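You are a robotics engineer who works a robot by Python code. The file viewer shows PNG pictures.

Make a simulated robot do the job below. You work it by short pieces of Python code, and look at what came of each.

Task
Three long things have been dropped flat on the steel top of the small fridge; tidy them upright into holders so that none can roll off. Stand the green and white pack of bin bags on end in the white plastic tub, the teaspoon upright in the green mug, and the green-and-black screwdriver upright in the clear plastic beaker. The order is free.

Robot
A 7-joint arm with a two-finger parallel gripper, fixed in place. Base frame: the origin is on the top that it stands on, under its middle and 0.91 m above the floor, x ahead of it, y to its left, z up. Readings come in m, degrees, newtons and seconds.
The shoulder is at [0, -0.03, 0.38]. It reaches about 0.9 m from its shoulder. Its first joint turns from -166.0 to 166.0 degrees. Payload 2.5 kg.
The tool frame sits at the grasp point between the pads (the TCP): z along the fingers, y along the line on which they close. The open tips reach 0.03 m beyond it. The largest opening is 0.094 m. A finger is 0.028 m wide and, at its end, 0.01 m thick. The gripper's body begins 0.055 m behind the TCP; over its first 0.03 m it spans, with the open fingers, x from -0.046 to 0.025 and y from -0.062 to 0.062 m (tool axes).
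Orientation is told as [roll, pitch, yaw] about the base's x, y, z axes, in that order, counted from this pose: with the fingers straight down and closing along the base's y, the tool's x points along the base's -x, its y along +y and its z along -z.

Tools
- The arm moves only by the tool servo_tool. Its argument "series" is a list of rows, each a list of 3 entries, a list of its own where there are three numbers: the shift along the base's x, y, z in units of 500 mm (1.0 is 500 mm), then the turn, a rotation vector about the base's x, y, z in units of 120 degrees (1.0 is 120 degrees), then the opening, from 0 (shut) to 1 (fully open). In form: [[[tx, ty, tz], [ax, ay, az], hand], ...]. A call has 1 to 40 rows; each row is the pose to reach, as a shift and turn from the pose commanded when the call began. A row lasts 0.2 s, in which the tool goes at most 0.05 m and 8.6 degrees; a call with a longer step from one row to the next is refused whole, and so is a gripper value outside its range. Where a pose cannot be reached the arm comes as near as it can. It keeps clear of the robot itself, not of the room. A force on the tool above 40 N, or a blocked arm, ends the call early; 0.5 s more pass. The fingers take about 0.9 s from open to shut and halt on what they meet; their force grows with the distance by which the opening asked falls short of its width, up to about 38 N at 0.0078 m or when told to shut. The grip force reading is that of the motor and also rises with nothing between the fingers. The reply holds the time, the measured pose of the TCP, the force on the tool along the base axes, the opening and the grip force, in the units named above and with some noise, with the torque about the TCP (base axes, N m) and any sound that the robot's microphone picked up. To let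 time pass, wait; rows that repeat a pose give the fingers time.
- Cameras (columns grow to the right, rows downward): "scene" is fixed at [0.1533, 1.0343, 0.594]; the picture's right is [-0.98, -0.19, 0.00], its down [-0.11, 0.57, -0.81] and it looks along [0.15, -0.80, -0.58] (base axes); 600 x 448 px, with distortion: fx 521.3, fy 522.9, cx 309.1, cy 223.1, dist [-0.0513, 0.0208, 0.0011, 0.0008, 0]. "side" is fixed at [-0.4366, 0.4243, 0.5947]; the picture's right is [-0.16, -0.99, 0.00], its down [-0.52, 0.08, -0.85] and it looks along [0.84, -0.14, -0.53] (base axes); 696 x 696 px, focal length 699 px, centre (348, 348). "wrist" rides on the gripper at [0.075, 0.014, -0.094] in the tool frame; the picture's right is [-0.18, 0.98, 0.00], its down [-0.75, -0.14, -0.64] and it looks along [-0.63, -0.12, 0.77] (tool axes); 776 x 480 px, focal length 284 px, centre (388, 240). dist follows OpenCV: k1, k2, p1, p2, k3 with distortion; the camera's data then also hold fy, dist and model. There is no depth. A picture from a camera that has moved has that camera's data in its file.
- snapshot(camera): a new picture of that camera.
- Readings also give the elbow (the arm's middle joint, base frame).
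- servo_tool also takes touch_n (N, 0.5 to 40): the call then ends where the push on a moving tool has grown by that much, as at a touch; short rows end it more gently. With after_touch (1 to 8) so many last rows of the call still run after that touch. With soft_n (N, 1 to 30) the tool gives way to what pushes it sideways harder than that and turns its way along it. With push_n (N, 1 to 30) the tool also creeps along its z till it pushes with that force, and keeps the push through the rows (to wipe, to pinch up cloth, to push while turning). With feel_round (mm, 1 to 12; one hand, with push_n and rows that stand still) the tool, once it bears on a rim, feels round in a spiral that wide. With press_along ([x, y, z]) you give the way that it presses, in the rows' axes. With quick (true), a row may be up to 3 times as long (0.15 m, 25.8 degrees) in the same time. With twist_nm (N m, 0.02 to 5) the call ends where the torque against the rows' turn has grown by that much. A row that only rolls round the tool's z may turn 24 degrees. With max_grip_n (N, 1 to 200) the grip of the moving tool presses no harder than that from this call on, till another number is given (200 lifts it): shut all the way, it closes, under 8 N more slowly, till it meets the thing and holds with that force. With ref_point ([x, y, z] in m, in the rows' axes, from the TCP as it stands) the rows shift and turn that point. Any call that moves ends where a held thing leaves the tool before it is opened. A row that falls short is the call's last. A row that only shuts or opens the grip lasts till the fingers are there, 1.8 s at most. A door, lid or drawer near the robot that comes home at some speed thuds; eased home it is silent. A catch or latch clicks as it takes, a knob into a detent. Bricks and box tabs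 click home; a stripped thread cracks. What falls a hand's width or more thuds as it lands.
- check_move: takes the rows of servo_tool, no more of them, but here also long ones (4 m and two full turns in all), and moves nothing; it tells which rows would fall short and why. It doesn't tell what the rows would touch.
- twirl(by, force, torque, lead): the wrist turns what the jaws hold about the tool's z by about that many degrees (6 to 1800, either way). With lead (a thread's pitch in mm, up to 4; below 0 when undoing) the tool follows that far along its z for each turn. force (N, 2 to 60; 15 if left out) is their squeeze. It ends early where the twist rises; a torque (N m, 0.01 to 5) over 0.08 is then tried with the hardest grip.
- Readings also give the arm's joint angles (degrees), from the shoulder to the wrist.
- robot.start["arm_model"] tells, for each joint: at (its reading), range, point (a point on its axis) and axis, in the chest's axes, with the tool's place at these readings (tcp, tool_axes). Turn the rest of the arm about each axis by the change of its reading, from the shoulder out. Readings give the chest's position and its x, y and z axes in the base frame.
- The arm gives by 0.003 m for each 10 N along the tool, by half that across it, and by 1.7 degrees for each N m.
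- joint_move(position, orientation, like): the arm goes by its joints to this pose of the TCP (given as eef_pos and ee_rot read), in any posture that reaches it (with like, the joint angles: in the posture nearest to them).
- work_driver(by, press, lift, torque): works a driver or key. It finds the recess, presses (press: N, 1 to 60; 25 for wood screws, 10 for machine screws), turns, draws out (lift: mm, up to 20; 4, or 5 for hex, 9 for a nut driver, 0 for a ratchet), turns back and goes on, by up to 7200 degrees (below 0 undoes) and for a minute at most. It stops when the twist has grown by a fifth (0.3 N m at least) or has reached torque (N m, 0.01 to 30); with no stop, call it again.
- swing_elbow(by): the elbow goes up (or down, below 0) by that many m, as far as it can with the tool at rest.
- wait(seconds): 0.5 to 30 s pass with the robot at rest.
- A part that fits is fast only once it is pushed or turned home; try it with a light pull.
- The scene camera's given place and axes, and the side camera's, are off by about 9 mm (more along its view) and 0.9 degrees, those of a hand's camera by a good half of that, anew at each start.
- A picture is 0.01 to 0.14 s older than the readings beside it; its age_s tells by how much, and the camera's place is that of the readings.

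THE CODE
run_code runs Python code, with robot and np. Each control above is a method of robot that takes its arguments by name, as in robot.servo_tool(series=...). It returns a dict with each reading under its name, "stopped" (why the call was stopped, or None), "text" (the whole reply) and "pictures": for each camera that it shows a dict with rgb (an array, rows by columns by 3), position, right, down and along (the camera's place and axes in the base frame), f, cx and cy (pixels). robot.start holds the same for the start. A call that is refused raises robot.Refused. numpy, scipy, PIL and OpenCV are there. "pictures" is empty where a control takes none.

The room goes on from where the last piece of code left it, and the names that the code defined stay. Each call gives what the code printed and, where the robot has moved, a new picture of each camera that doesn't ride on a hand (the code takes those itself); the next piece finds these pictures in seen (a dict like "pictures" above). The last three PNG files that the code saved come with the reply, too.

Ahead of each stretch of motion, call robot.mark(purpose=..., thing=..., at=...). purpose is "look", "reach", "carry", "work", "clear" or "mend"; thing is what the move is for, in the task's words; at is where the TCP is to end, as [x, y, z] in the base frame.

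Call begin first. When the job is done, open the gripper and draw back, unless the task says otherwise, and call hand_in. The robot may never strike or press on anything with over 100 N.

Request:
begin()

```text
The code runs in /workdir/runs/start0.
time_s: 0.0
eef_pos: [0.3226, 0.0179, 0.2675]
ee_rot: [0.0, 0.0, 0.1]
contact_force: [-0.2, -0.1, -0.1]
torque: [0.02, 0.02, -0.03]
gripper_width: 0.0941
grasp_force: 0.2
joint angles: [-7.6, 13.4, 0.8, 134.3, -0.4, 32.3, 8.7]
elbow: [0.1191, -0.0136, 0.7268]
chest position: [-0.0001, 0.0, 0.3799]
chest axes: [[1.0, 0.0002, 0.0], [-0.0002, 1.0, 0.0], [0.0, 0.0, 1.0]]
at 0 s; pictures: scene, side
```

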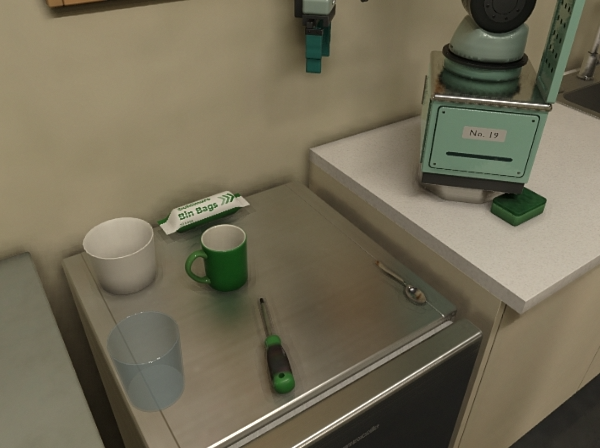

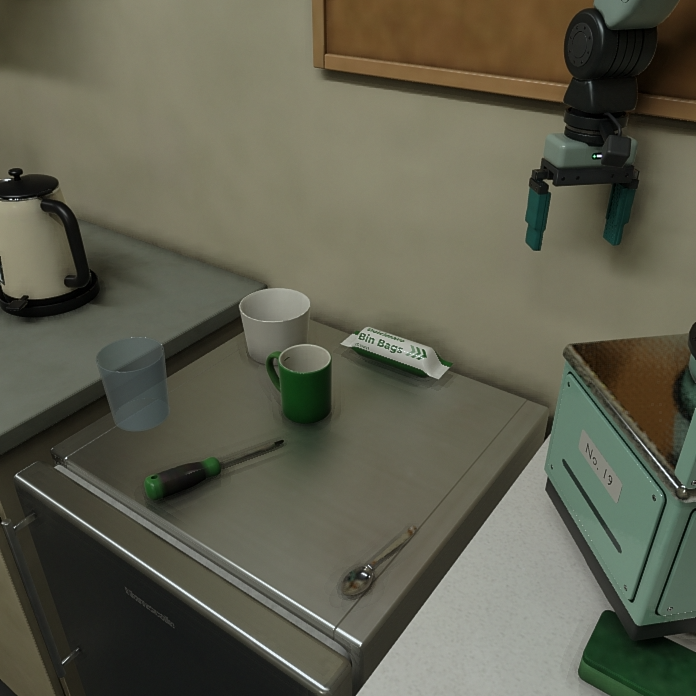

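```python
import cv2, os
from PIL import Image
s=robot.start
print({k:(v if k not in('pictures',) else None) for k,v in s.items()})
for k,p in s['pictures'].items():
    print(k,{a:b for a,b in p.items() if a!='rgb'})
print([m for m in dir(robot) if not m.startswith('_')])
def save(img,name,box=None,sc=1):
    im=Image.fromarray(np.asarray(img).astype(np.uint8))
    if box: im=im.crop(box)
    if sc!=1: im=im.resize((int(im.width*sc),int(im.height*sc)),Image.LANCZOS)
    im.save(name)
w=robot.snapshot(camera='wrist')
print(w.keys()); print({k:v for k,v in w['pictures']['wrist'].items() if k!='rgb'})
save(w['pictures']['wrist']['rgb'],'w0.png')
save(s['pictures']['scene']['rgb'],'sc0.png',(50,160,490,448),3)
save(s['pictures']['side']['rgb'],'si0.png',(70,260,490,630),3)
```

```text
{'stopped': None, 'text': 'time_s: 0.0\neef_pos: [0.3226, 0.0179, 0.2675]\nee_rot: [0.0, 0.0, 0.1]\ncontact_force: [-0.2, -0.1, -0.1]\ntorque: [0.02, 0.02, -0.03]\ngripper_width: 0.0941\ngrasp_force: 0.2\njoint angles: [-7.6, 13.4, 0.8, 134.3, -0.4, 32.3, 8.7]\nelbow: [0.1191, -0.0136, 0.7268]\nchest position: [-0.0001, 0.0, 0.3799]\nchest axes: [[1.0, 0.0002, 0.0], [-0.0002, 1.0, 0.0], [0.0, 0.0, 1.0]]', 'time_s': 0.0, 'eef_pos': [0.3226, 0.0179, 0.2675], 'ee_rot': [0.0, 0.0, 0.1], 'contact_force': [-0.2, -0.1, -0.1], 'torque': [0.02, 0.02, -0.03], 'gripper_width': 0.0941, 'grasp_force': 0.2, 'joint angles': [-7.6, 13.4, 0.8, 134.3, -0.4, 32.3, 8.7], 'elbow': [0.1191, -0.0136, 0.7268], 'chest position': [-0.0001, 0.0, 0.3799], 'chest axes': [[1.0, 0.0002, 0.0], [-0.0002, 1.0, 0.0], [0.0, 0.0, 1.0]], 'pictures': None, 'arm_model': {'at': [-7.59, 13.37, 0.81, 134.35, -0.36, 32.28, 8.67], 'range': [[-164.0, 164.0], [-84.0, 118.0], [-147.0, 147.0], [2.0, 147.0], [-164.0, 164.0], [-115.0, 115.0],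 [-172.0, 172.0]], 'point': [[0.0, -0.03, -0.11], [0.0, -0.03, 0.0], [0.0251, -0.0266, 0.1068], [0.1197, -0.0135, 0.3472], [0.2057, -0.0006, 0.2794], [0.3221, 0.0172, 0.0929], [0.3221, 0.0172, 0.0229]], 'axis': [[0.0, 0.0, -1.0], [-0.1321, 0.9912, 0.0], [0.2292, 0.0305, 0.9729], [-0.1458, 0.9893, 0.0033], [0.528, 0.0806, -0.8454], [-0.151, 0.9885, 0.0], [0.0, 0.0, -1.0]], 'slides': [False, False, False, False, False, False, False], 'tcp': [0.3221, 0.0172, -0.1121], 'tool_axes': [[-1.0, -0.0002, 0.0], [-0.0002, 1.0, 0.0], [0.0, 0.0, -1.0]]}}
scene {'position': array([0.1533, 1.0343, 0.594 ]), 'right': array([-0.9819, -0.1895,  0.    ]), 'down': array([-0.1105,  0.5726, -0.8124]), 'along': array([ 0.1539, -0.7977, -0.5831]), 'f': 521.3, 'cx': 309.1, 'cy': 223.1, 'fy': 522.9, 'dist': array([-0.0513,  0.0208,  0.0011,  0.0008,  0.    ]), 'model': 'radial', 'age_s': 0.114}
wrist {'position': array([0.2467, 0.032 , 0.3623]), 'right': array([1.848e-01, 9.828e-01, 1.000e-04]), 'down': array([ 0.7533, -0.1417,  0.6421]), 'along': array([ 0.6311, -0.1185, -0.7666]), 'f': 284.0, 'cx': 388.0, 'cy': 240.0, 'age_s': 0.122}
side {'position': array([-0.4366,  0.4243,  0.5947]), 'right': array([-0.1594, -0.9872,  0.    ]), 'down': array([-0.5203,  0.084 , -0.8499]), 'along': array([ 0.839 , -0.1355, -0.527 ]), 'f': 699.3, 'cx': 348.0, 'cy': 348.0, 'age_s': 0.124}
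['Refused', 'start']
dict_keys(['stopped', 'text', 'taken', 'pictures'])
{'position': array([0.2467, 0.032 , 0.3623]), 'right': array([1.848e-01, 9.828e-01, 1.000e-04]), 'down': array([ 0.7533, -0.1417,  0.6421]), 'along': array([ 0.6311, -0.1185, -0.7666]), 'f': 284.0, 'cx': 388.0, 'cy': 240.0, 'age_s': 0.122}
at 0 s; pictures: w0.png, sc0.png, si0.png
```

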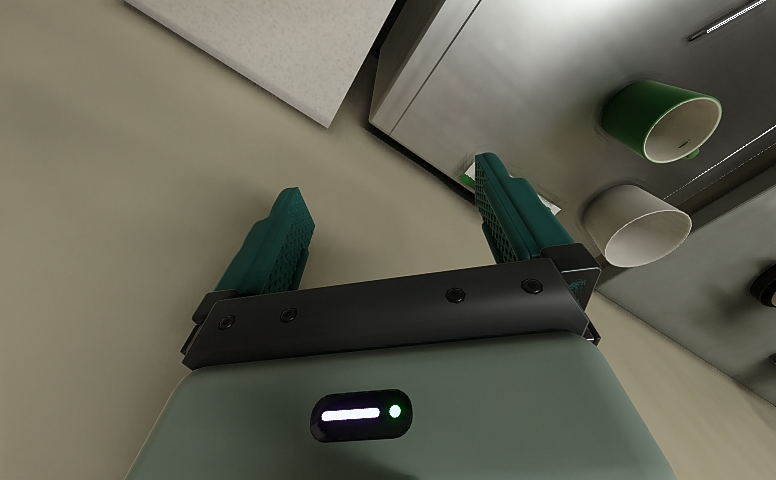

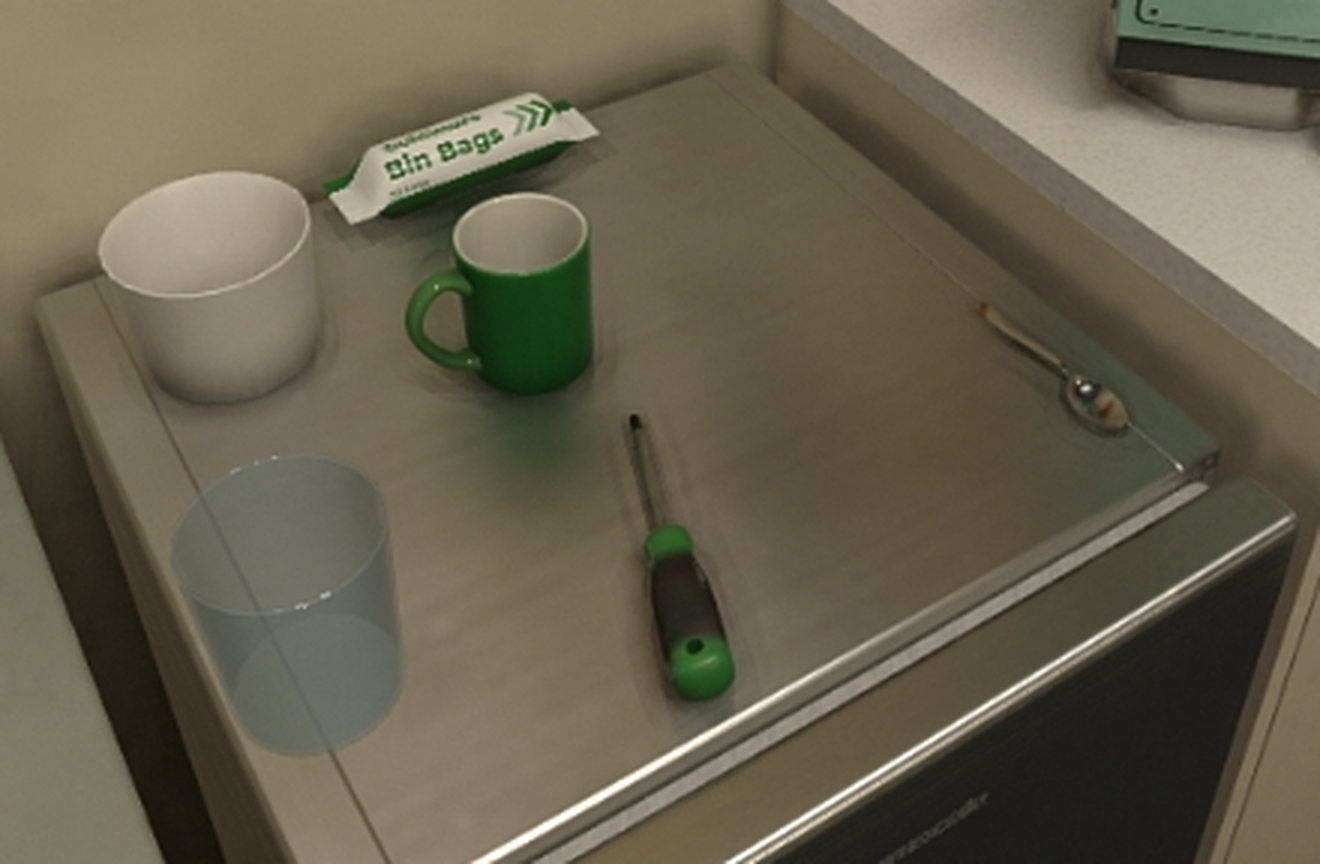

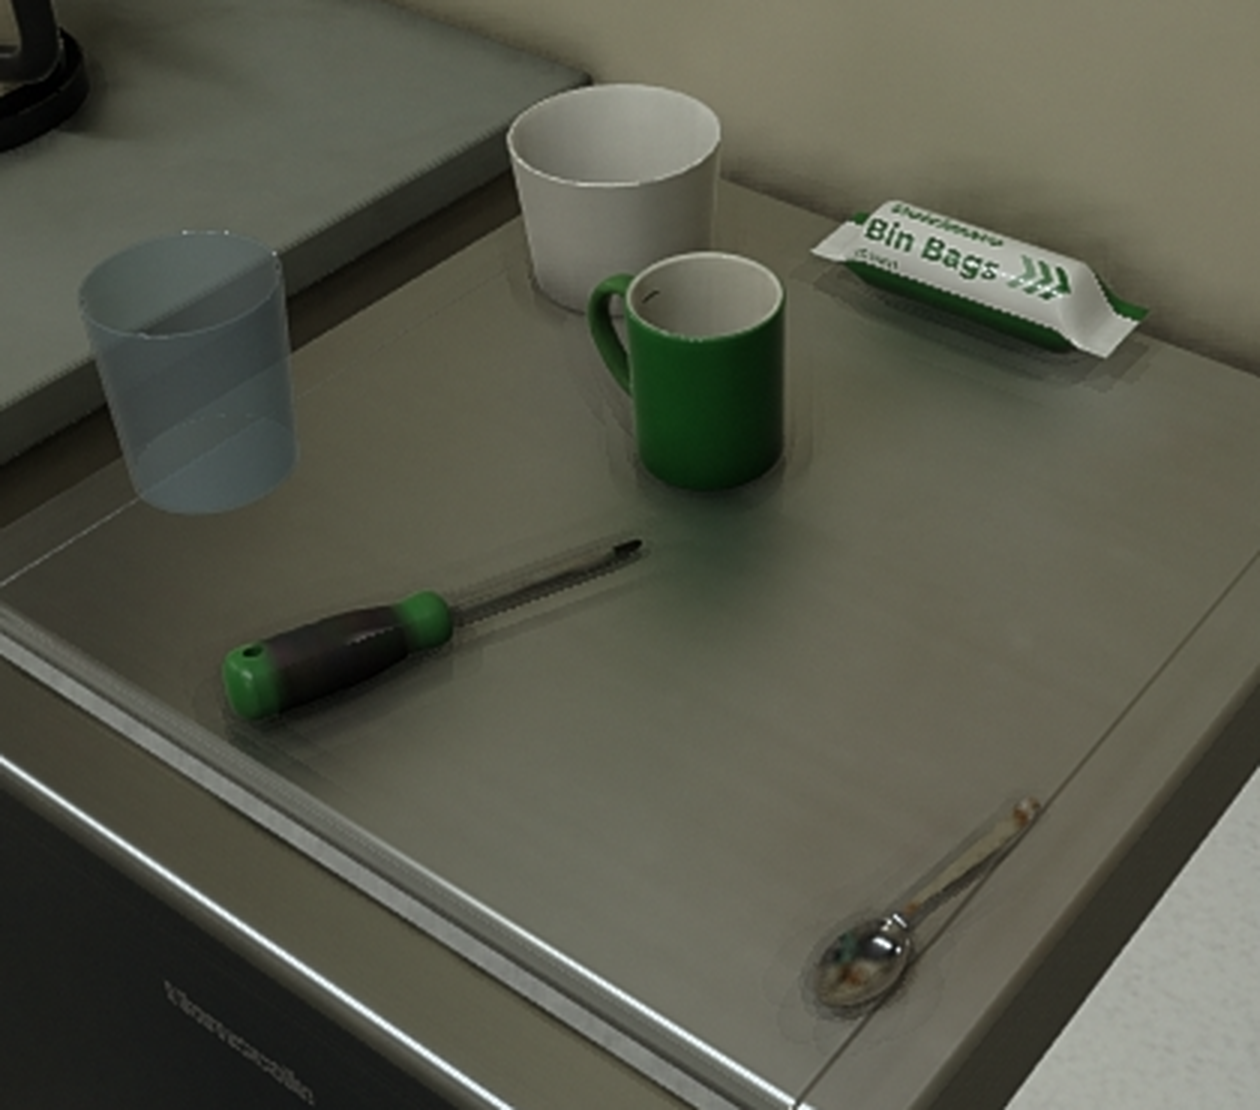

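```python
from scipy.spatial.transform import Rotation as Rot
from scipy.optimize import least_squares
def KD(c):
    K=np.array([[c['f'],0,c['cx']],[0,c.get('fy',c['f']),c['cy']],[0,0,1.]])
    return K,np.array(c.get('dist',np.zeros(5)),float)
def RC(c): return np.array([c['right'],c['down'],c['along']],float)
def ray(c,uv):
    K,D=KD(c); n=cv2.undistortPoints(np.array([[uv]],float),K,D)[0,0]
    d=RC(c).T@np.array([n[0],n[1],1]); return np.array(c['position'],float),d/np.linalg.norm(d)
def proj(c,P):
    K,D=KD(c); P=np.atleast_2d(P).astype(float); X=(P-c['position'])@RC(c).T
    return cv2.projectPoints(X.reshape(-1,1,3),np.zeros(3),np.zeros(3),K,D)[0].reshape(-1,2)
def onz(c,uv,z):
    o,d=ray(c,uv); return o+d*(z-o[2])/d[2]
def tri(obs):
    A=np.zeros((3,3));b=np.zeros(3);rs=[]
    for c,uv in obs:
        o,d=ray(c,uv);M=np.eye(3)-np.outer(d,d);A+=M;b+=M@o;rs.append((o,M))
    P=np.linalg.solve(A,b); return P,[round(float(np.linalg.norm(M@(P-o))),4) for o,M in rs]
np.set_printoptions(precision=4,suppress=True)
SC=s['pictures']['scene'];SI=s['pictures']['side'];W0=w['pictures']['wrist']
a=lambda u,v:(50+u/3-0.33,160+v/3-0.33)
b=lambda u,v:(70+u/3-0.33,260+v/3-0.33)
pts={'sd tip':[(SC,a(634,416)),(SI,b(641,544)),(W0,(689,39))],
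'sd hole':[(SC,a(695,647)),(SI,b(253,651))],
'sd neck':[(SC,a(664,530)),(SI,b(450,617))],
'spoon end':[(SC,a(981,305)),(SI,b(1033,802))],
'spoon tip':[(SC,a(1120,430)),(SI,b(828,1003))],
'mug top':[(SC,a(520,234)),(SI,b(705,294)),(W0,(683,130))],
'tub top':[(SC,a(205,234)),(SI,b(614,135)),(W0,(648,238))],
'beaker top':[(SC,a(280,535)),(SI,b(180,284))],
'pack L front':[(SC,a(352,223)),(SI,b(811,251))],
'pack R front':[(SC,a(599,133)),(SI,b(1106,357))],
'pack R back':[(SC,a(567,100)),(SI,b(1149,312))],
'pack L back':[(SC,a(324,186)),(SI,b(856,213))],
'fridge BR':[(SC,(298,181)),(SI,(548,407)),(W0,(369,121))],
'counter corner':[(SC,(310,149)),(W0,(328,128))],
'finger L':[(SC,(313,72)),(SI,(534,249))],
}
for k,o in pts.items(): print(k,*tri(o), tri(o[:2])[0])
```

```text
sd tip [ 0.3575  0.3886 -0.0562] [0.0078, 0.0033, 0.0102] [ 0.3638  0.3895 -0.0558]
sd hole [ 0.2847  0.5642 -0.0297] [0.0014, 0.0014] [ 0.2847  0.5642 -0.0297]
sd neck [ 0.3212  0.4797 -0.0501] [0.0045, 0.0045] [ 0.3212  0.4797 -0.0501]
spoon end [ 0.1716  0.2416 -0.0597] [0.0009, 0.0009] [ 0.1716  0.2416 -0.0597]
spoon tip [ 0.0814  0.3432 -0.0568] [0.0001, 0.0001] [ 0.0814  0.3432 -0.0568]
mug top [0.4313 0.3476 0.0356] [0.0095, 0.0032, 0.0123] [0.4395 0.3472 0.0365]
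tub top [0.6141 0.3813 0.0295] [0.0135, 0.0036, 0.0169] [0.6256 0.3789 0.0315]
beaker top [0.469  0.6007 0.0492] [0.0021, 0.0021] [0.469  0.6007 0.0492]
pack L front [ 0.5896  0.2712 -0.0346] [0.0041, 0.0041] [ 0.5896  0.2712 -0.0346]
pack R front [ 0.4589  0.1315 -0.0366] [0.0034, 0.0034] [ 0.4589  0.1315 -0.0366]
pack R back [ 0.4934  0.0978 -0.0335] [0.0034, 0.0034] [ 0.4934  0.0978 -0.0335]
pack L back [ 0.6237  0.239  -0.0316] [0.0043, 0.0043] [ 0.6237  0.239  -0.0316]
fridge BR [ 0.3767 -0.0196 -0.056 ] [0.0071, 0.0021, 0.0073] [ 0.385  -0.0261 -0.0606]
counter corner [ 0.356  -0.0618  0.0092] [0.0068, 0.0068] [ 0.356  -0.0618  0.0092]
finger L [0.3323 0.0615 0.2399] [0.0043, 0.0043] [0.3323 0.0615 0.2399]
at 0 s; pictures: none, as the robot has not moved
```

```python
save(SI['rgb'],'a.png',(490,0,696,270),4)
save(SC['rgb'],'b.png',(240,0,400,100),6)
save(W0['rgb'],'c.png',(440,0,776,300),4)
```

```text
at 0 s; pictures: a.png, b.png, c.png
```

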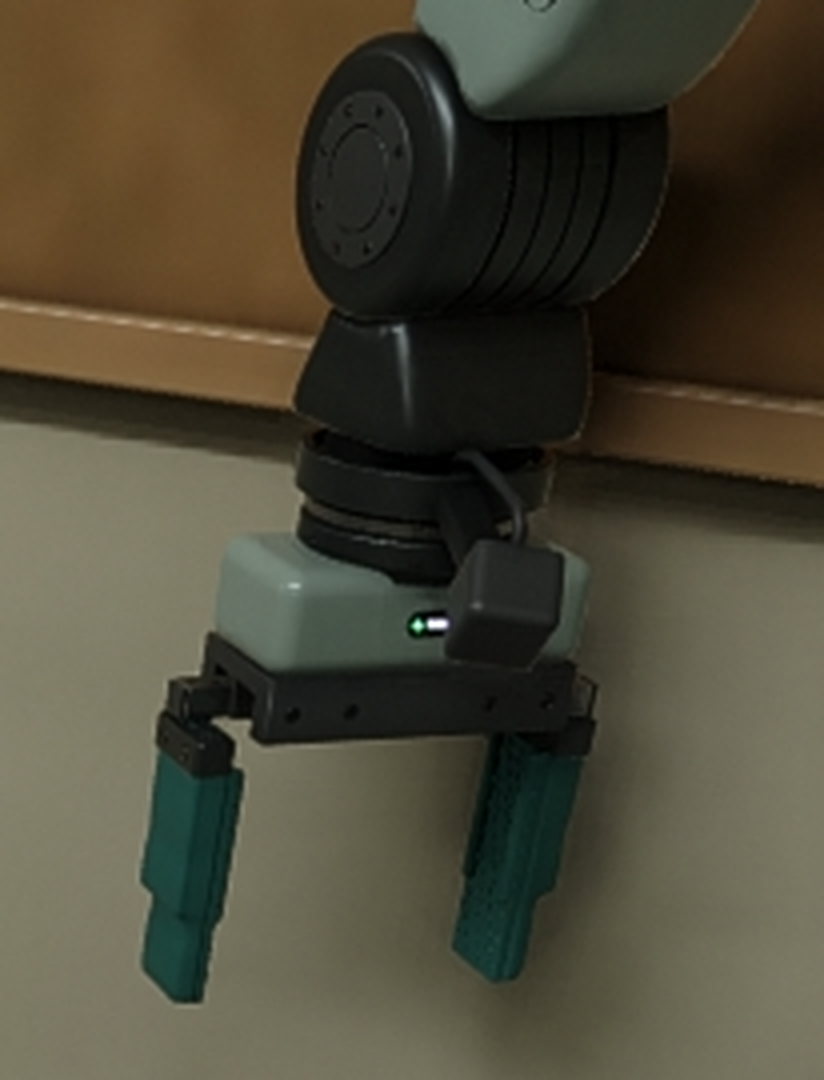

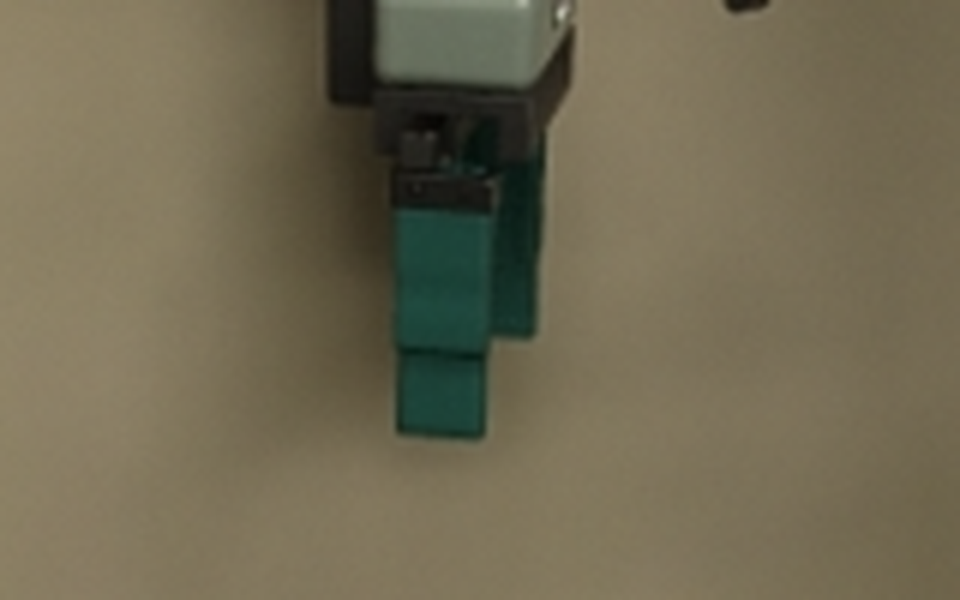

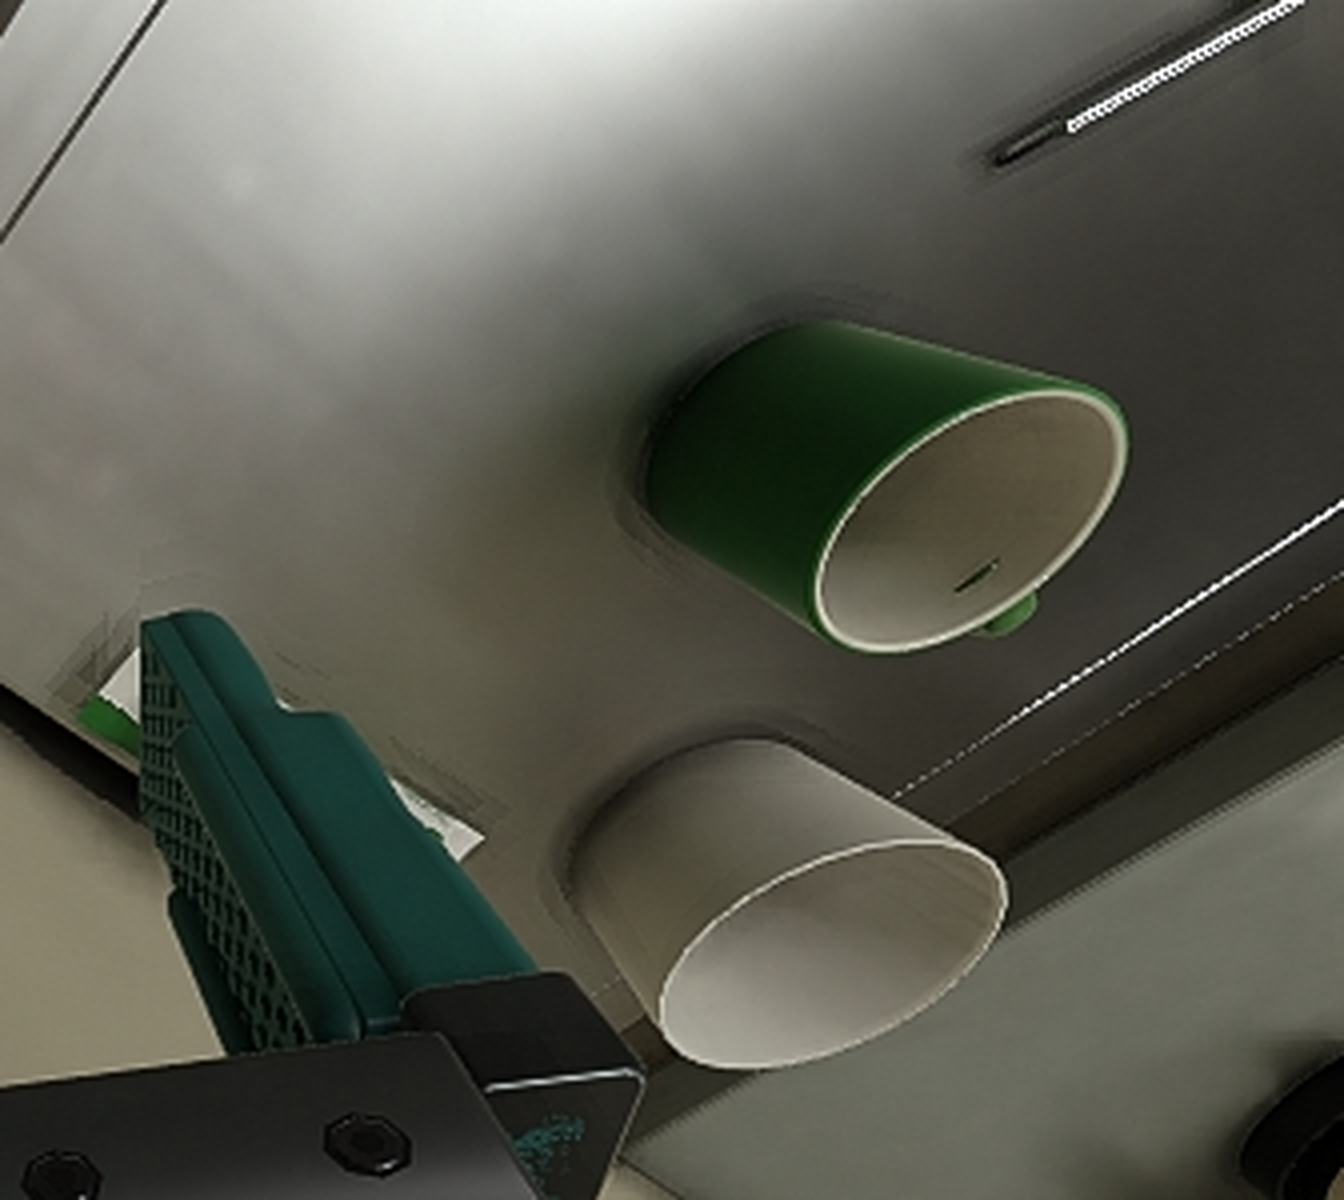

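```python
def zoom(img,name,box,sc,step=20,gain=1.0,pts=None):
    im=np.asarray(img)[box[1]:box[3],box[0]:box[2]]
    im=np.clip(255*(im/255.)**(1/gain),0,255).astype(np.uint8)
    im=cv2.resize(im,None,fx=sc,fy=sc,interpolation=cv2.INTER_CUBIC)
    if pts is not None:
        for p in pts:
            q=((np.array(p[:2])-box[:2]+.5)*sc-.5)
            if np.all(np.abs(q)<1e4): cv2.circle(im,(int(round(q[0])),int(round(q[1]))),1,(255,0,0),-1)
    Image.fromarray(im).save(name)
zoom(SC['rgb'],'a.png',(270,130,600,360),4,gain=1.3)
zoom(SI['rgb'],'b.png',(300,300,696,696),3,gain=1.3)
zoom(W0['rgb'],'c.png',(110,0,510,250),3,gain=1.3)
```

```text
at 0 s; pictures: a.png, b.png, c.png
```

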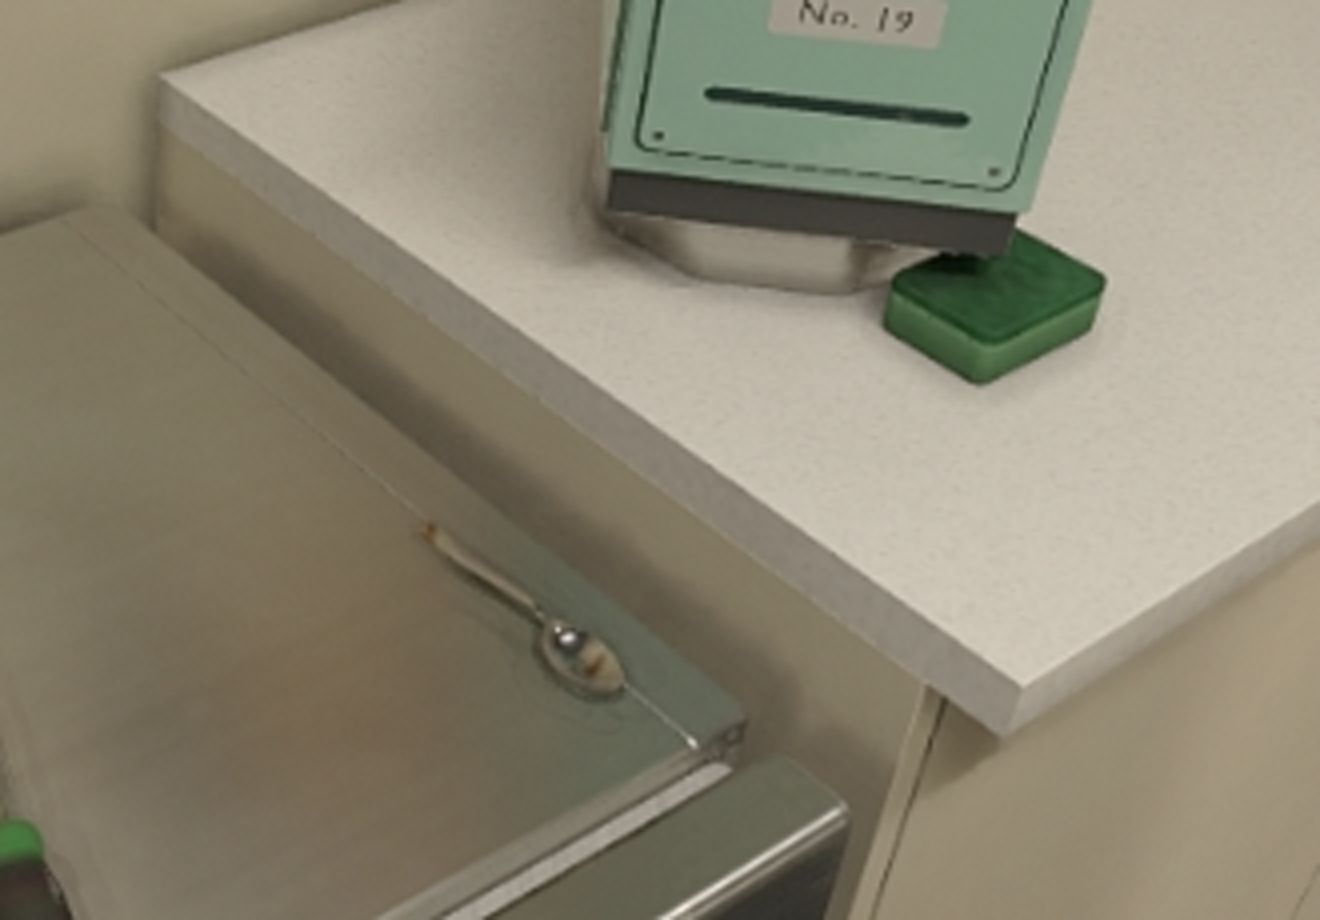

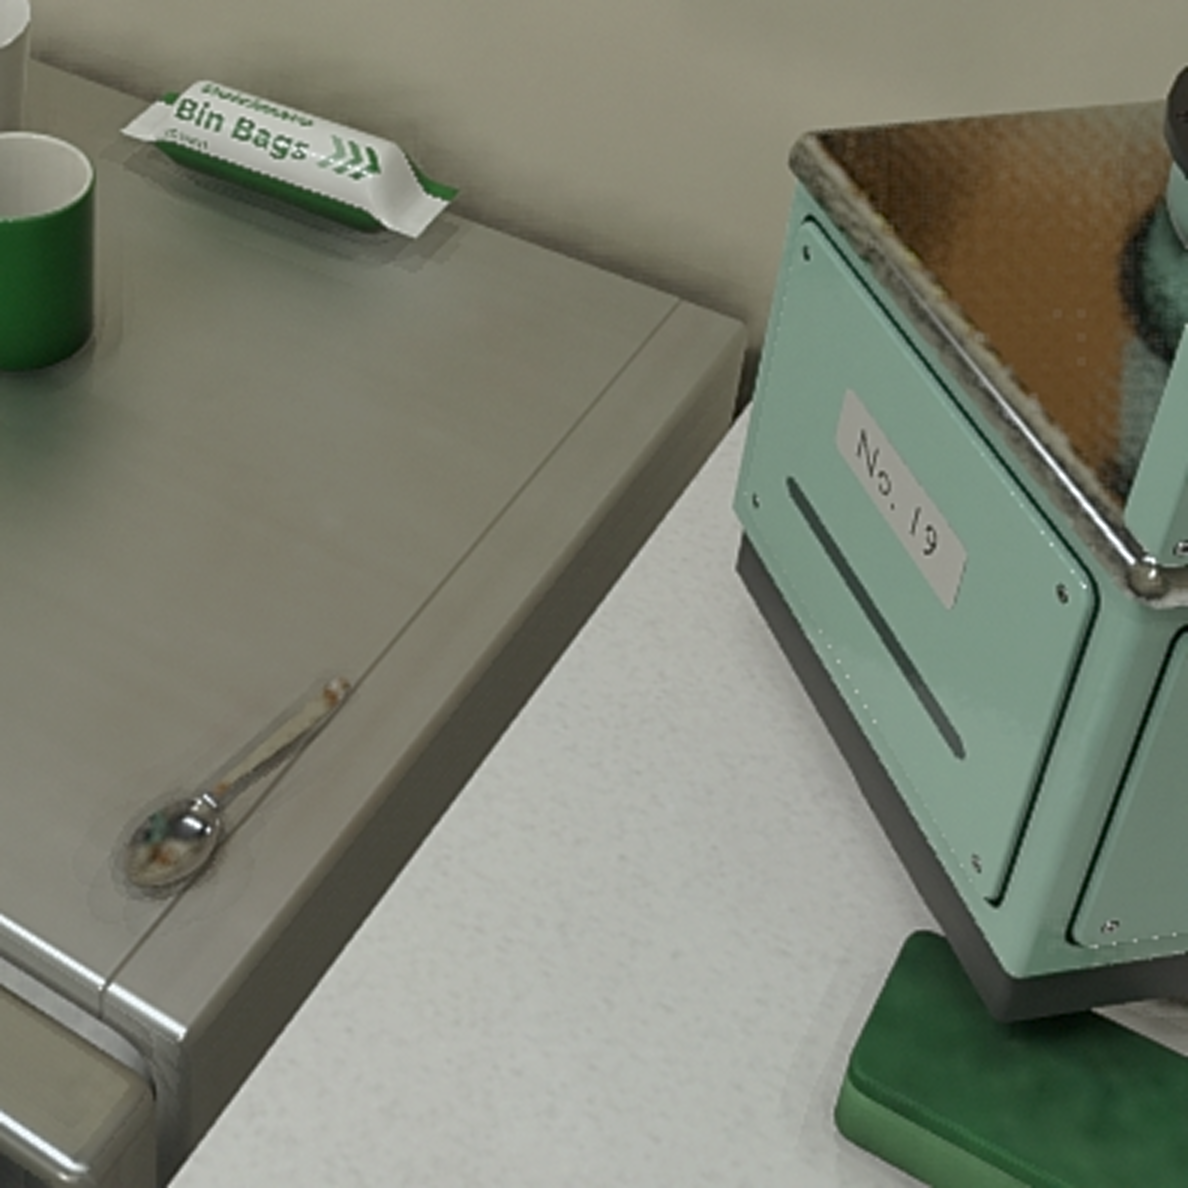

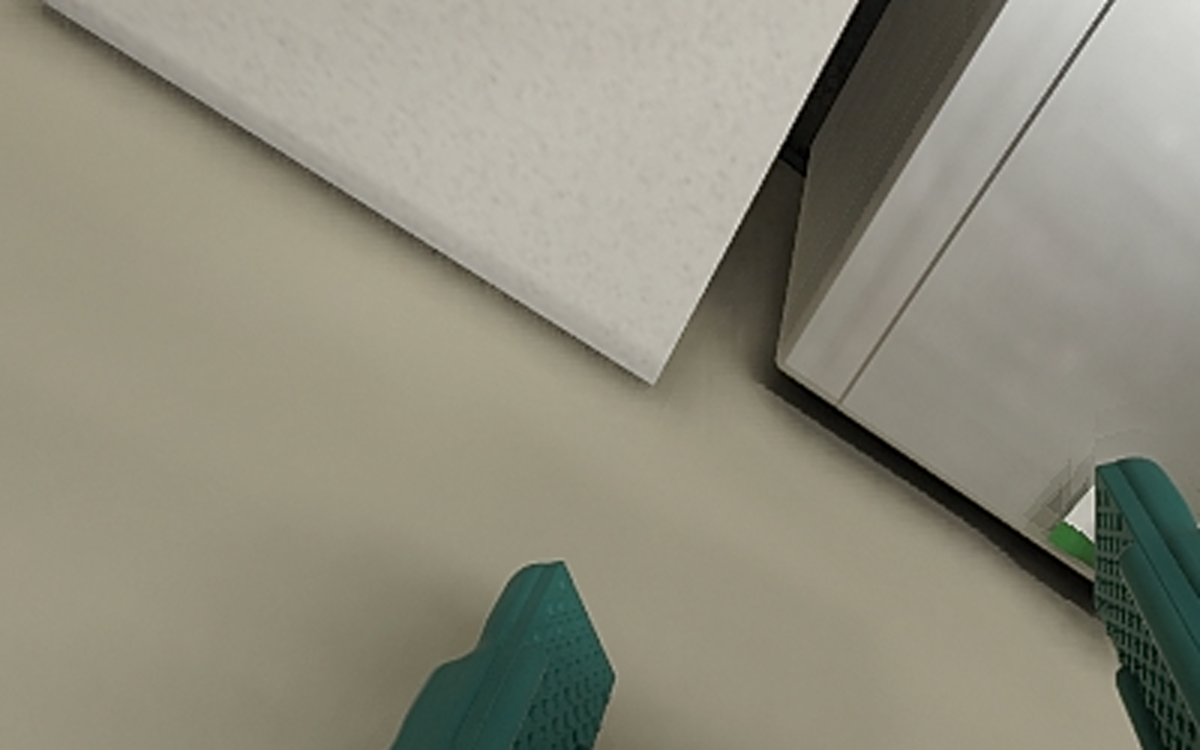

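```python
R0=np.array([[-1.,0,0],[0,1,0],[0,0,-1]])
def toolR(rpy): return Rot.from_euler('xyz',rpy,degrees=True).as_matrix()@R0
def Z(x0,y0,sc): return lambda u,v:(x0+(u+.5)/sc-.5,y0+(v+.5)/sc-.5)
a2=Z(270,130,4);b2=Z(300,300,3);c2=Z(110,0,3);a1=Z(240,0,6);b1=Z(490,0,4);c1=Z(440,0,4)
views={'SC':('scene',SC),'SI':('side',SI),'W0':('wrist',W0)}
poses={'W0':(np.array(s['eef_pos']),toolR(s['ee_rot']))}
def corr(c,d):
    c=dict(c);R=RC(c);c['position']=np.array(c['position'])+R.T@d[:3]
    R2=Rot.from_rotvec(d[3:]).as_matrix()@R;c['right'],c['down'],c['along']=R2;return c
PT={ # name: list of (view,uv,sigma)
'sd tip':[('SC',a(634,415),1),('SI',b(641,544),1),('W0',c1(993,163),1)],
'sd bit':[('SI',b(616,553),1),('W0',c1(1066,128),1)],
'sd hole':[('SC',a(695,647),.7),('SI',b(253,651),.7)],
'spoon end':[('SC',a2(424,524),1),('SI',b2(345,680),1.5)],
'spoon tip':[('SC',a2(618,690),1.5),('SI',b2(135,880),2)],
'spoon neck':[('SC',a2(543,616),1),('SI',b2(213,797),1.5)],
'pLF':[('SC',a(352,224),.7),('SI',b2(121,131),.7),('W0',c1(486,838),.7)],
'pRF':[('SC',a(600,133),.7),('SI',b2(416,237),.7)],
'pRB':[('SC',a(567,99),.7),('SI',b2(459,192),.7),('W0',c2(1048,540),.7)],
'pRm':[('SC',a(574,108),1),('SI',b2(449,202),.7),('W0',c2(1062,521),.7)],
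'seamB':[('SC',a2(58,218),1),('SI',b2(682,298),.7),('W0',c2(840,403),.7)],
'seamF':[('SC',a2(695,745),1),('SI',b2(105,987),1)],
'cc':[('SC',a2(160,74),.6),('W0',c2(654,385),.6)],
'cf':[('SC',a2(1023,684),.6)],
'scr1':[('SC',a2(658,135),.5),('SI',b2(755,501),.5)],
'scr2':[('SC',a2(994,172),.5),('SI',b2(977,863),.5)],
'scr3':[('SC',(444.5,112.5),1),('SI',b2(806,253),.5)],
'scr4':[('SC',(538.5,119),1),('SI',b2(1062,594),.5)],
'slot1':[('SC',a2(709,93),.7),('SI',b2(791,482),.7)],
'slot2':[('SC',a2(965,120),.7),('SI',b2(961,753),.7)],
}
PZ={'cc':0,'cf':0}
# tool-fixed points: (view, pose, tool xyz with half width as a parameter)
TP=[('W0','W0',(1,-.047,.03),c2(564,561),1),('W0','W0',(-1,-.047,.03),c2(616,678),1),('W0','W0',(1,.047,.03),c1(140,620),1),
('SC','W0',(-1,.057,.03),a1(397,434),1),('SC','W0',(1,.057,.03),a1(484,439),1),
('SI','W0',(1,.047,.03),b1(203,1001),1),('SI','W0',(1,-.047,.03),b1(496,982),1),('SI','W0',(-1,-.047,.03),b1(453,950),1),('SI','W0',(-1,.057,.03),b1(141,968),1.5)]
CI={'mug':[('SC',[a(453,240),a(470,207),a(525,193),a(570,201),a(590,228),a(572,263),a(520,277),a(475,267)]),
           ('SI',[b(625,297),b(650,263),b(705,252),b(760,263),b(786,294),b(760,326),b(705,338),b(650,327)]),
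           ('W0',[c1(809,600),c1(850,495),c1(940,415),c1(1050,382),c1(1132,440),c1(1090,540),c1(980,628),c1(880,656)])],
'tub':[('SC',[a(99,250),a(130,200),a(225,171),a(285,183),a(312,218),a(280,268),a(190,297),a(125,286)]),
       ('SI',[b(507,140),b(540,100),b(620,84),b(690,97),b(721,132),b(690,169),b(610,186),b(540,174)]),
       ('W0',[c1(659,1015),c1(720,915),c1(820,858),c1(920,839),c1(1007,895),c1(950,985),c1(850,1048),c1(750,1069)])],
'beaker':[('SC',[a(172,552),a(200,490),a(290,455),a(355,467),a(388,515),a(360,577),a(270,612),a(200,597)]),
       ('SI',[b(79,295),b(110,253),b(200,231),b(255,239),b(281,268),b(250,312),b(165,337),b(105,328)])],
'mugb':[('SC',[a(490,382),a(530,393),a(570,382),a(590,362)]),('SI',[b(645,465),b(675,485),b(710,490),b(750,481),b(780,455)]),('W0',[c1(646,480),c1(670,410),c1(740,345),c1(800,323)])],
'tubb':[('SC',[a(160,382),a(215,402),a(280,386),a(315,345)]),('SI',[b(540,288),b(580,310)]),('W0',[c1(568,880),c1(600,815),c1(680,755),c1(745,737)])],
'beakerb':[('SC',[a(245,730),a(300,755),a(365,735),a(400,680)]),('SI',[b(140,493),b(195,513),b(260,500),b(297,462)])]}
# lines: name: (axis along which it runs: 0 along the wall, 1 out of the wall), observations
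LN={'cside':(1,[('SC',[a2(160,74),a2(1023,684)]),('SI',[b2(750,403),b2(168,1187)]),('W0',[c2(654,385),c2(858,0)])]),
'cback':(0,[('SC',[a2(160,74),a2(400,0)]),('W0',[c2(654,385),c2(42,5)])]),
'seam':(1,[('SC',[a2(58,218),a2(380,482),a2(680,730)]),('SI',[b2(682,298),b2(400,635),b2(130,955)]),('W0',[c2(840,403),c2(1113,0)])]),
'seamL':(1,[('SC',[a(100,290),a(180,470),a(380,850)]),('SI',[b(5,582),b(135,499)]),('W0',[c1(895,797),c1(1340,505)])]),
'fback':(0,[('SC',[a(45,297),a(720,66)]),('SI',[b2(35,60),b2(682,296)]),('W0',[c2(790,375),c2(1090,580)])]),
}
ex={'zt':-0.06}  # extra scalar parameters
extra_res=[]
def solve(verbose=True):
    global CAM,G
    names=[];x0=[]
    def add(n,v):
        v=np.atleast_1d(np.array(v,float));names.append((n,len(x0),len(v)));x0.extend(v)
    for k in('scene','side','wrist'): add(k,np.zeros(6))
    for k,o in PT.items():
        add('p:'+k,tri([(views[v][1],uv) for v,uv,_ in o])[0] if len(o)>1 else onz(views[o[0][0]][1],o[0][1],0))
    for k,v in dict(mug=(.43,.35,.035,.037,.035),tub=(.62,.38,.03,.06,.05),beaker=(.47,.6,.05,.045,.04)).items(): add('c:'+k,v)
    add('phi',np.radians(49));add('hw',.013)
    for k,v in ex.items(): add(k,v)
    for k,(ax,o) in LN.items():
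        ph=np.radians(49);U=np.array([[np.cos(ph),np.sin(ph)],[-np.sin(ph),np.cos(ph)]])
        add('l:'+k,onz(views[o[0][0]][1],o[0][1][0],-.03)[:2]@U[1-ax])
    def un(x): return {n:x[i:i+l] for n,i,l in names}
    def res(x,lab=None):
        g=un(x);r=[]
        def put(n,v):
            v=np.atleast_1d(v);r.extend(v)
            if lab is not None: lab.append((n,np.round(v,1)))
        C={v:corr(c,g[k]) for v,(k,c) in views.items()}
        for k,sp,sr in(('scene',.006,.55),('side',.006,.55),('wrist',.003,.3)):
            put(k,g[k]/np.array([sp,sp,sp*1.5]+[np.radians(sr)]*3))
        for k,o in PT.items():
            for v,uv,sg in o: put(k+v,(proj(C[v],g['p:'+k])[0]-uv)/sg)
        for k,z in PZ.items(): put('z'+k,(g['p:'+k][2]-z)/.0005)
        for v,ps,t,uv,sg in TP:
            p,R=poses[ps];put('tool'+v,(proj(C[v],p+R@np.array([t[0]*g['hw'][0],t[1],t[2]]))[0]-uv)/sg)
        for k,o in CI.items():
            if k[-1]=='b' and k!='tub': q=g['c:'+k[:-1]];z=g['zt'][0]+.002;rr=q[4];sg=1.5
            else: q=g['c:'+k];z=q[2];rr=q[3];sg=.8
            for v,uvs in o:
                e=[]
                for uv in uvs:
                    f=lambda w:np.linalg.norm(onz(C[v],w,z)[:2]-q[:2])-rr
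                    f0=f(uv);gr=np.hypot(f((uv[0]+.5,uv[1]))-f0,f((uv[0],uv[1]+.5))-f0)*2
                    e.append(f0/gr/sg)
                put(k+v,e)
        ph=g['phi'][0];U=np.array([[np.cos(ph),np.sin(ph),0],[-np.sin(ph),np.cos(ph),0]])
        for k,(ax,o) in LN.items():
            z=0 if k[0]=='c' else g['zt'][0]
            P=U[1-ax]*g['l:'+k][0]+[0,0,z]
            for v,uvs in o:
                n=np.cross(P-C[v]['position'],U[ax]);n/=np.linalg.norm(n)
                put(k+v,[n@ray(C[v],uv)[1]*C[v]['f']/.8 for uv in uvs])
        for f in extra_res: f(g,C,put)
        return np.array(r)
    sol=least_squares(res,np.array(x0),loss='soft_l1',x_scale=.01,max_nfev=25)
    G=un(sol.x);CAM={v:corr(c,G[k]) for v,(k,c) in views.items()}
    sd=un(np.sqrt(np.diag(np.linalg.pinv(sol.jac.T@sol.jac))))
    lab=[];res(sol.x,lab)
    if verbose:
        for n,v in lab:
            if np.abs(v).max()>1.8: print('res',n,v)
        for k in G: print(k,G[k],'+-',sd[k].max().round(4))
import time;t=time.time();solve();print(time.time()-t,np.degrees(G['phi']))
```

```text
res wrist [ 0.2  0.4 -2.4  3.6  0.3  0.7]
res toolSC [1.9 0.1]
res mugW0 [-0.9  0.6  1.9  0.6 -0.2  0.2  0.3  0.2]
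res seamLSC [-1.9  1.6  0.3]
scene [ 0.0068  0.0043  0.0127  0.0027 -0.003   0.0166] +- 0.0061
side [0.0067 0.0047 0.0045 0.0026 0.0068 0.0058] +- 0.0049
wrist [ 0.0007  0.0013 -0.0107  0.0188  0.0018  0.0038] +- 0.0051
p:sd tip [ 0.3525  0.39   -0.0587] +- 0.0026
p:sd bit [ 0.3455  0.4037 -0.0555] +- 0.0028
p:sd hole [ 0.2725  0.5624 -0.0318] +- 0.0031
p:spoon end [ 0.165   0.2409 -0.061 ] +- 0.0029
p:spoon tip [ 0.072   0.343  -0.0535] +- 0.0039
p:spoon neck [ 0.1054  0.3071 -0.0511] +- 0.0028
p:pLF [ 0.5751  0.2766 -0.0388] +- 0.0027
p:pRF [ 0.447   0.1369 -0.0398] +- 0.0026
p:pRB [ 0.4836  0.103  -0.0376] +- 0.0025
p:pRm [ 0.4753  0.1109 -0.0388] +- 0.0024
p:seamB [ 0.4014  0.0047 -0.0616] +- 0.0025
p:seamF [ 0.037  0.359 -0.064] +- 0.003
p:cc [ 0.3563 -0.0683 -0.0001] +- 0.0016
p:cf [-0.0837  0.3641 -0.    ] +- 0.004
p:scr1 [0.078  0.1241 0.0984] +- 0.0022
p:scr2 [-0.0776  0.1222  0.0985] +- 0.0027
p:scr3 [0.076  0.1252 0.2045] +- 0.0026
p:scr4 [-0.0848  0.1282  0.2106] +- 0.0029
p:slot1 [0.0584 0.1238 0.1238] +- 0.0024
p:slot2 [-0.0588  0.1229  0.1232] +- 0.0027
c:mug [0.4261 0.3493 0.0332 0.0398 0.0351] +- 0.0022
c:tub [0.6091 0.3824 0.0282 0.06   0.0498] +- 0.0028
c:beaker [0.4536 0.5993 0.0471 0.0473 0.0413] +- 0.0034
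phi [0.7996] +- 0.0048
hw [0.0137] +- 0.0005
zt [-0.0634] +- 0.0018
l:cside [0.1998] +- 0.0014
l:cback [-0.3017] +- 0.002
l:seam [0.2836] +- 0.0015
l:seamL [0.7568] +- 0.0034
l:fback [-0.2888] +- 0.003
29.66596245765686 [45.8157]
at 0 s; pictures: none, as the robot has not moved
```

```python
ph=G['phi'][0];U=np.array([np.cos(ph),np.sin(ph),0]);V=np.array([-np.sin(ph),np.cos(ph),0]);EZ=np.array([0,0,1.])
room=lambda P:np.array([np.dot(P,U),np.dot(P,V),P[2]])
zoom(SC['rgb'],'a.png',(30,0,150,40),10,gain=1.3)
zoom(SI['rgb'],'b.png',(290,30,400,100),10,gain=1.3)
for k in G:
    if k[:2] in('p:','c:'): print(k,room(G[k][:3]))
P,e=tri([(CAM['SC'],(49,8)),(CAM['SI'],(314,66))]);print('board',room(P),e)
P,e=tri([(CAM['W0'],c1(620,1155)),(CAM['SI'],(267,285)),(CAM['SC'],(29,251))]);print('other counter corner',room(P),e)
# hand outline overlay
p0,Rt=poses['W0']
def boxpts(x,y,z,n=25):
    o=[]
    for t in np.linspace(0,1,n):
        for i in(0,1):
            for j in(0,1):
                o+=[(x[0]+t*(x[1]-x[0]),y[i],z[j]),(x[i],y[0]+t*(y[1]-y[0]),z[j]),(x[i],y[j],z[0]+t*(z[1]-z[0]))]
    return np.array(o)
B=np.vstack([boxpts((-.025,.025),(-.055,.055),(-.105,-.055)),boxpts((.07,.10),(0,.03),(-.12,-.09)),boxpts((-.04,.04),(-.05,.05),(-.245,-.165))])
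zoom(SI['rgb'],'c.png',(490,0,696,270),4,gain=1.4,pts=proj(CAM['SI'],p0+B@Rt.T))
```

```text
p:sd tip [ 0.5253  0.0191 -0.0587]
p:sd bit [ 0.5303  0.0337 -0.0555]
p:sd hole [ 0.5932  0.1965 -0.0318]
p:spoon end [ 0.2878  0.0495 -0.061 ]
p:spoon tip [ 0.2962  0.1874 -0.0535]
p:spoon neck [ 0.2937  0.1384 -0.0511]
p:pLF [ 0.5992 -0.2197 -0.0388]
p:pRF [ 0.4097 -0.2251 -0.0398]
p:pRB [ 0.4109 -0.275  -0.0376]
p:pRm [ 0.4108 -0.2635 -0.0388]
p:seamB [ 0.2831 -0.2846 -0.0616]
p:seamF [ 0.2832  0.2237 -0.064 ]
p:cc [ 0.1993 -0.3031 -0.0001]
p:cf [ 0.2027  0.3138 -0.    ]
p:scr1 [0.1434 0.0306 0.0984]
p:scr2 [0.0335 0.1408 0.0985]
p:scr3 [0.1428 0.0327 0.2045]
p:scr4 [0.0328 0.1501 0.2106]
p:slot1 [0.1295 0.0444 0.1238]
p:slot2 [0.0471 0.1278 0.1232]
c:mug [ 0.5474 -0.0621  0.0332]
c:tub [ 0.6987 -0.1702  0.0282]
c:beaker [0.7459 0.0924 0.0471]
board [ 0.6977 -0.291   0.3876] [0.0005, 0.0005]
other counter corner [ 0.8392 -0.3058 -0.0324] [0.0016, 0.0011, 0.0005]
at 0 s; pictures: a.png, b.png, c.png
```

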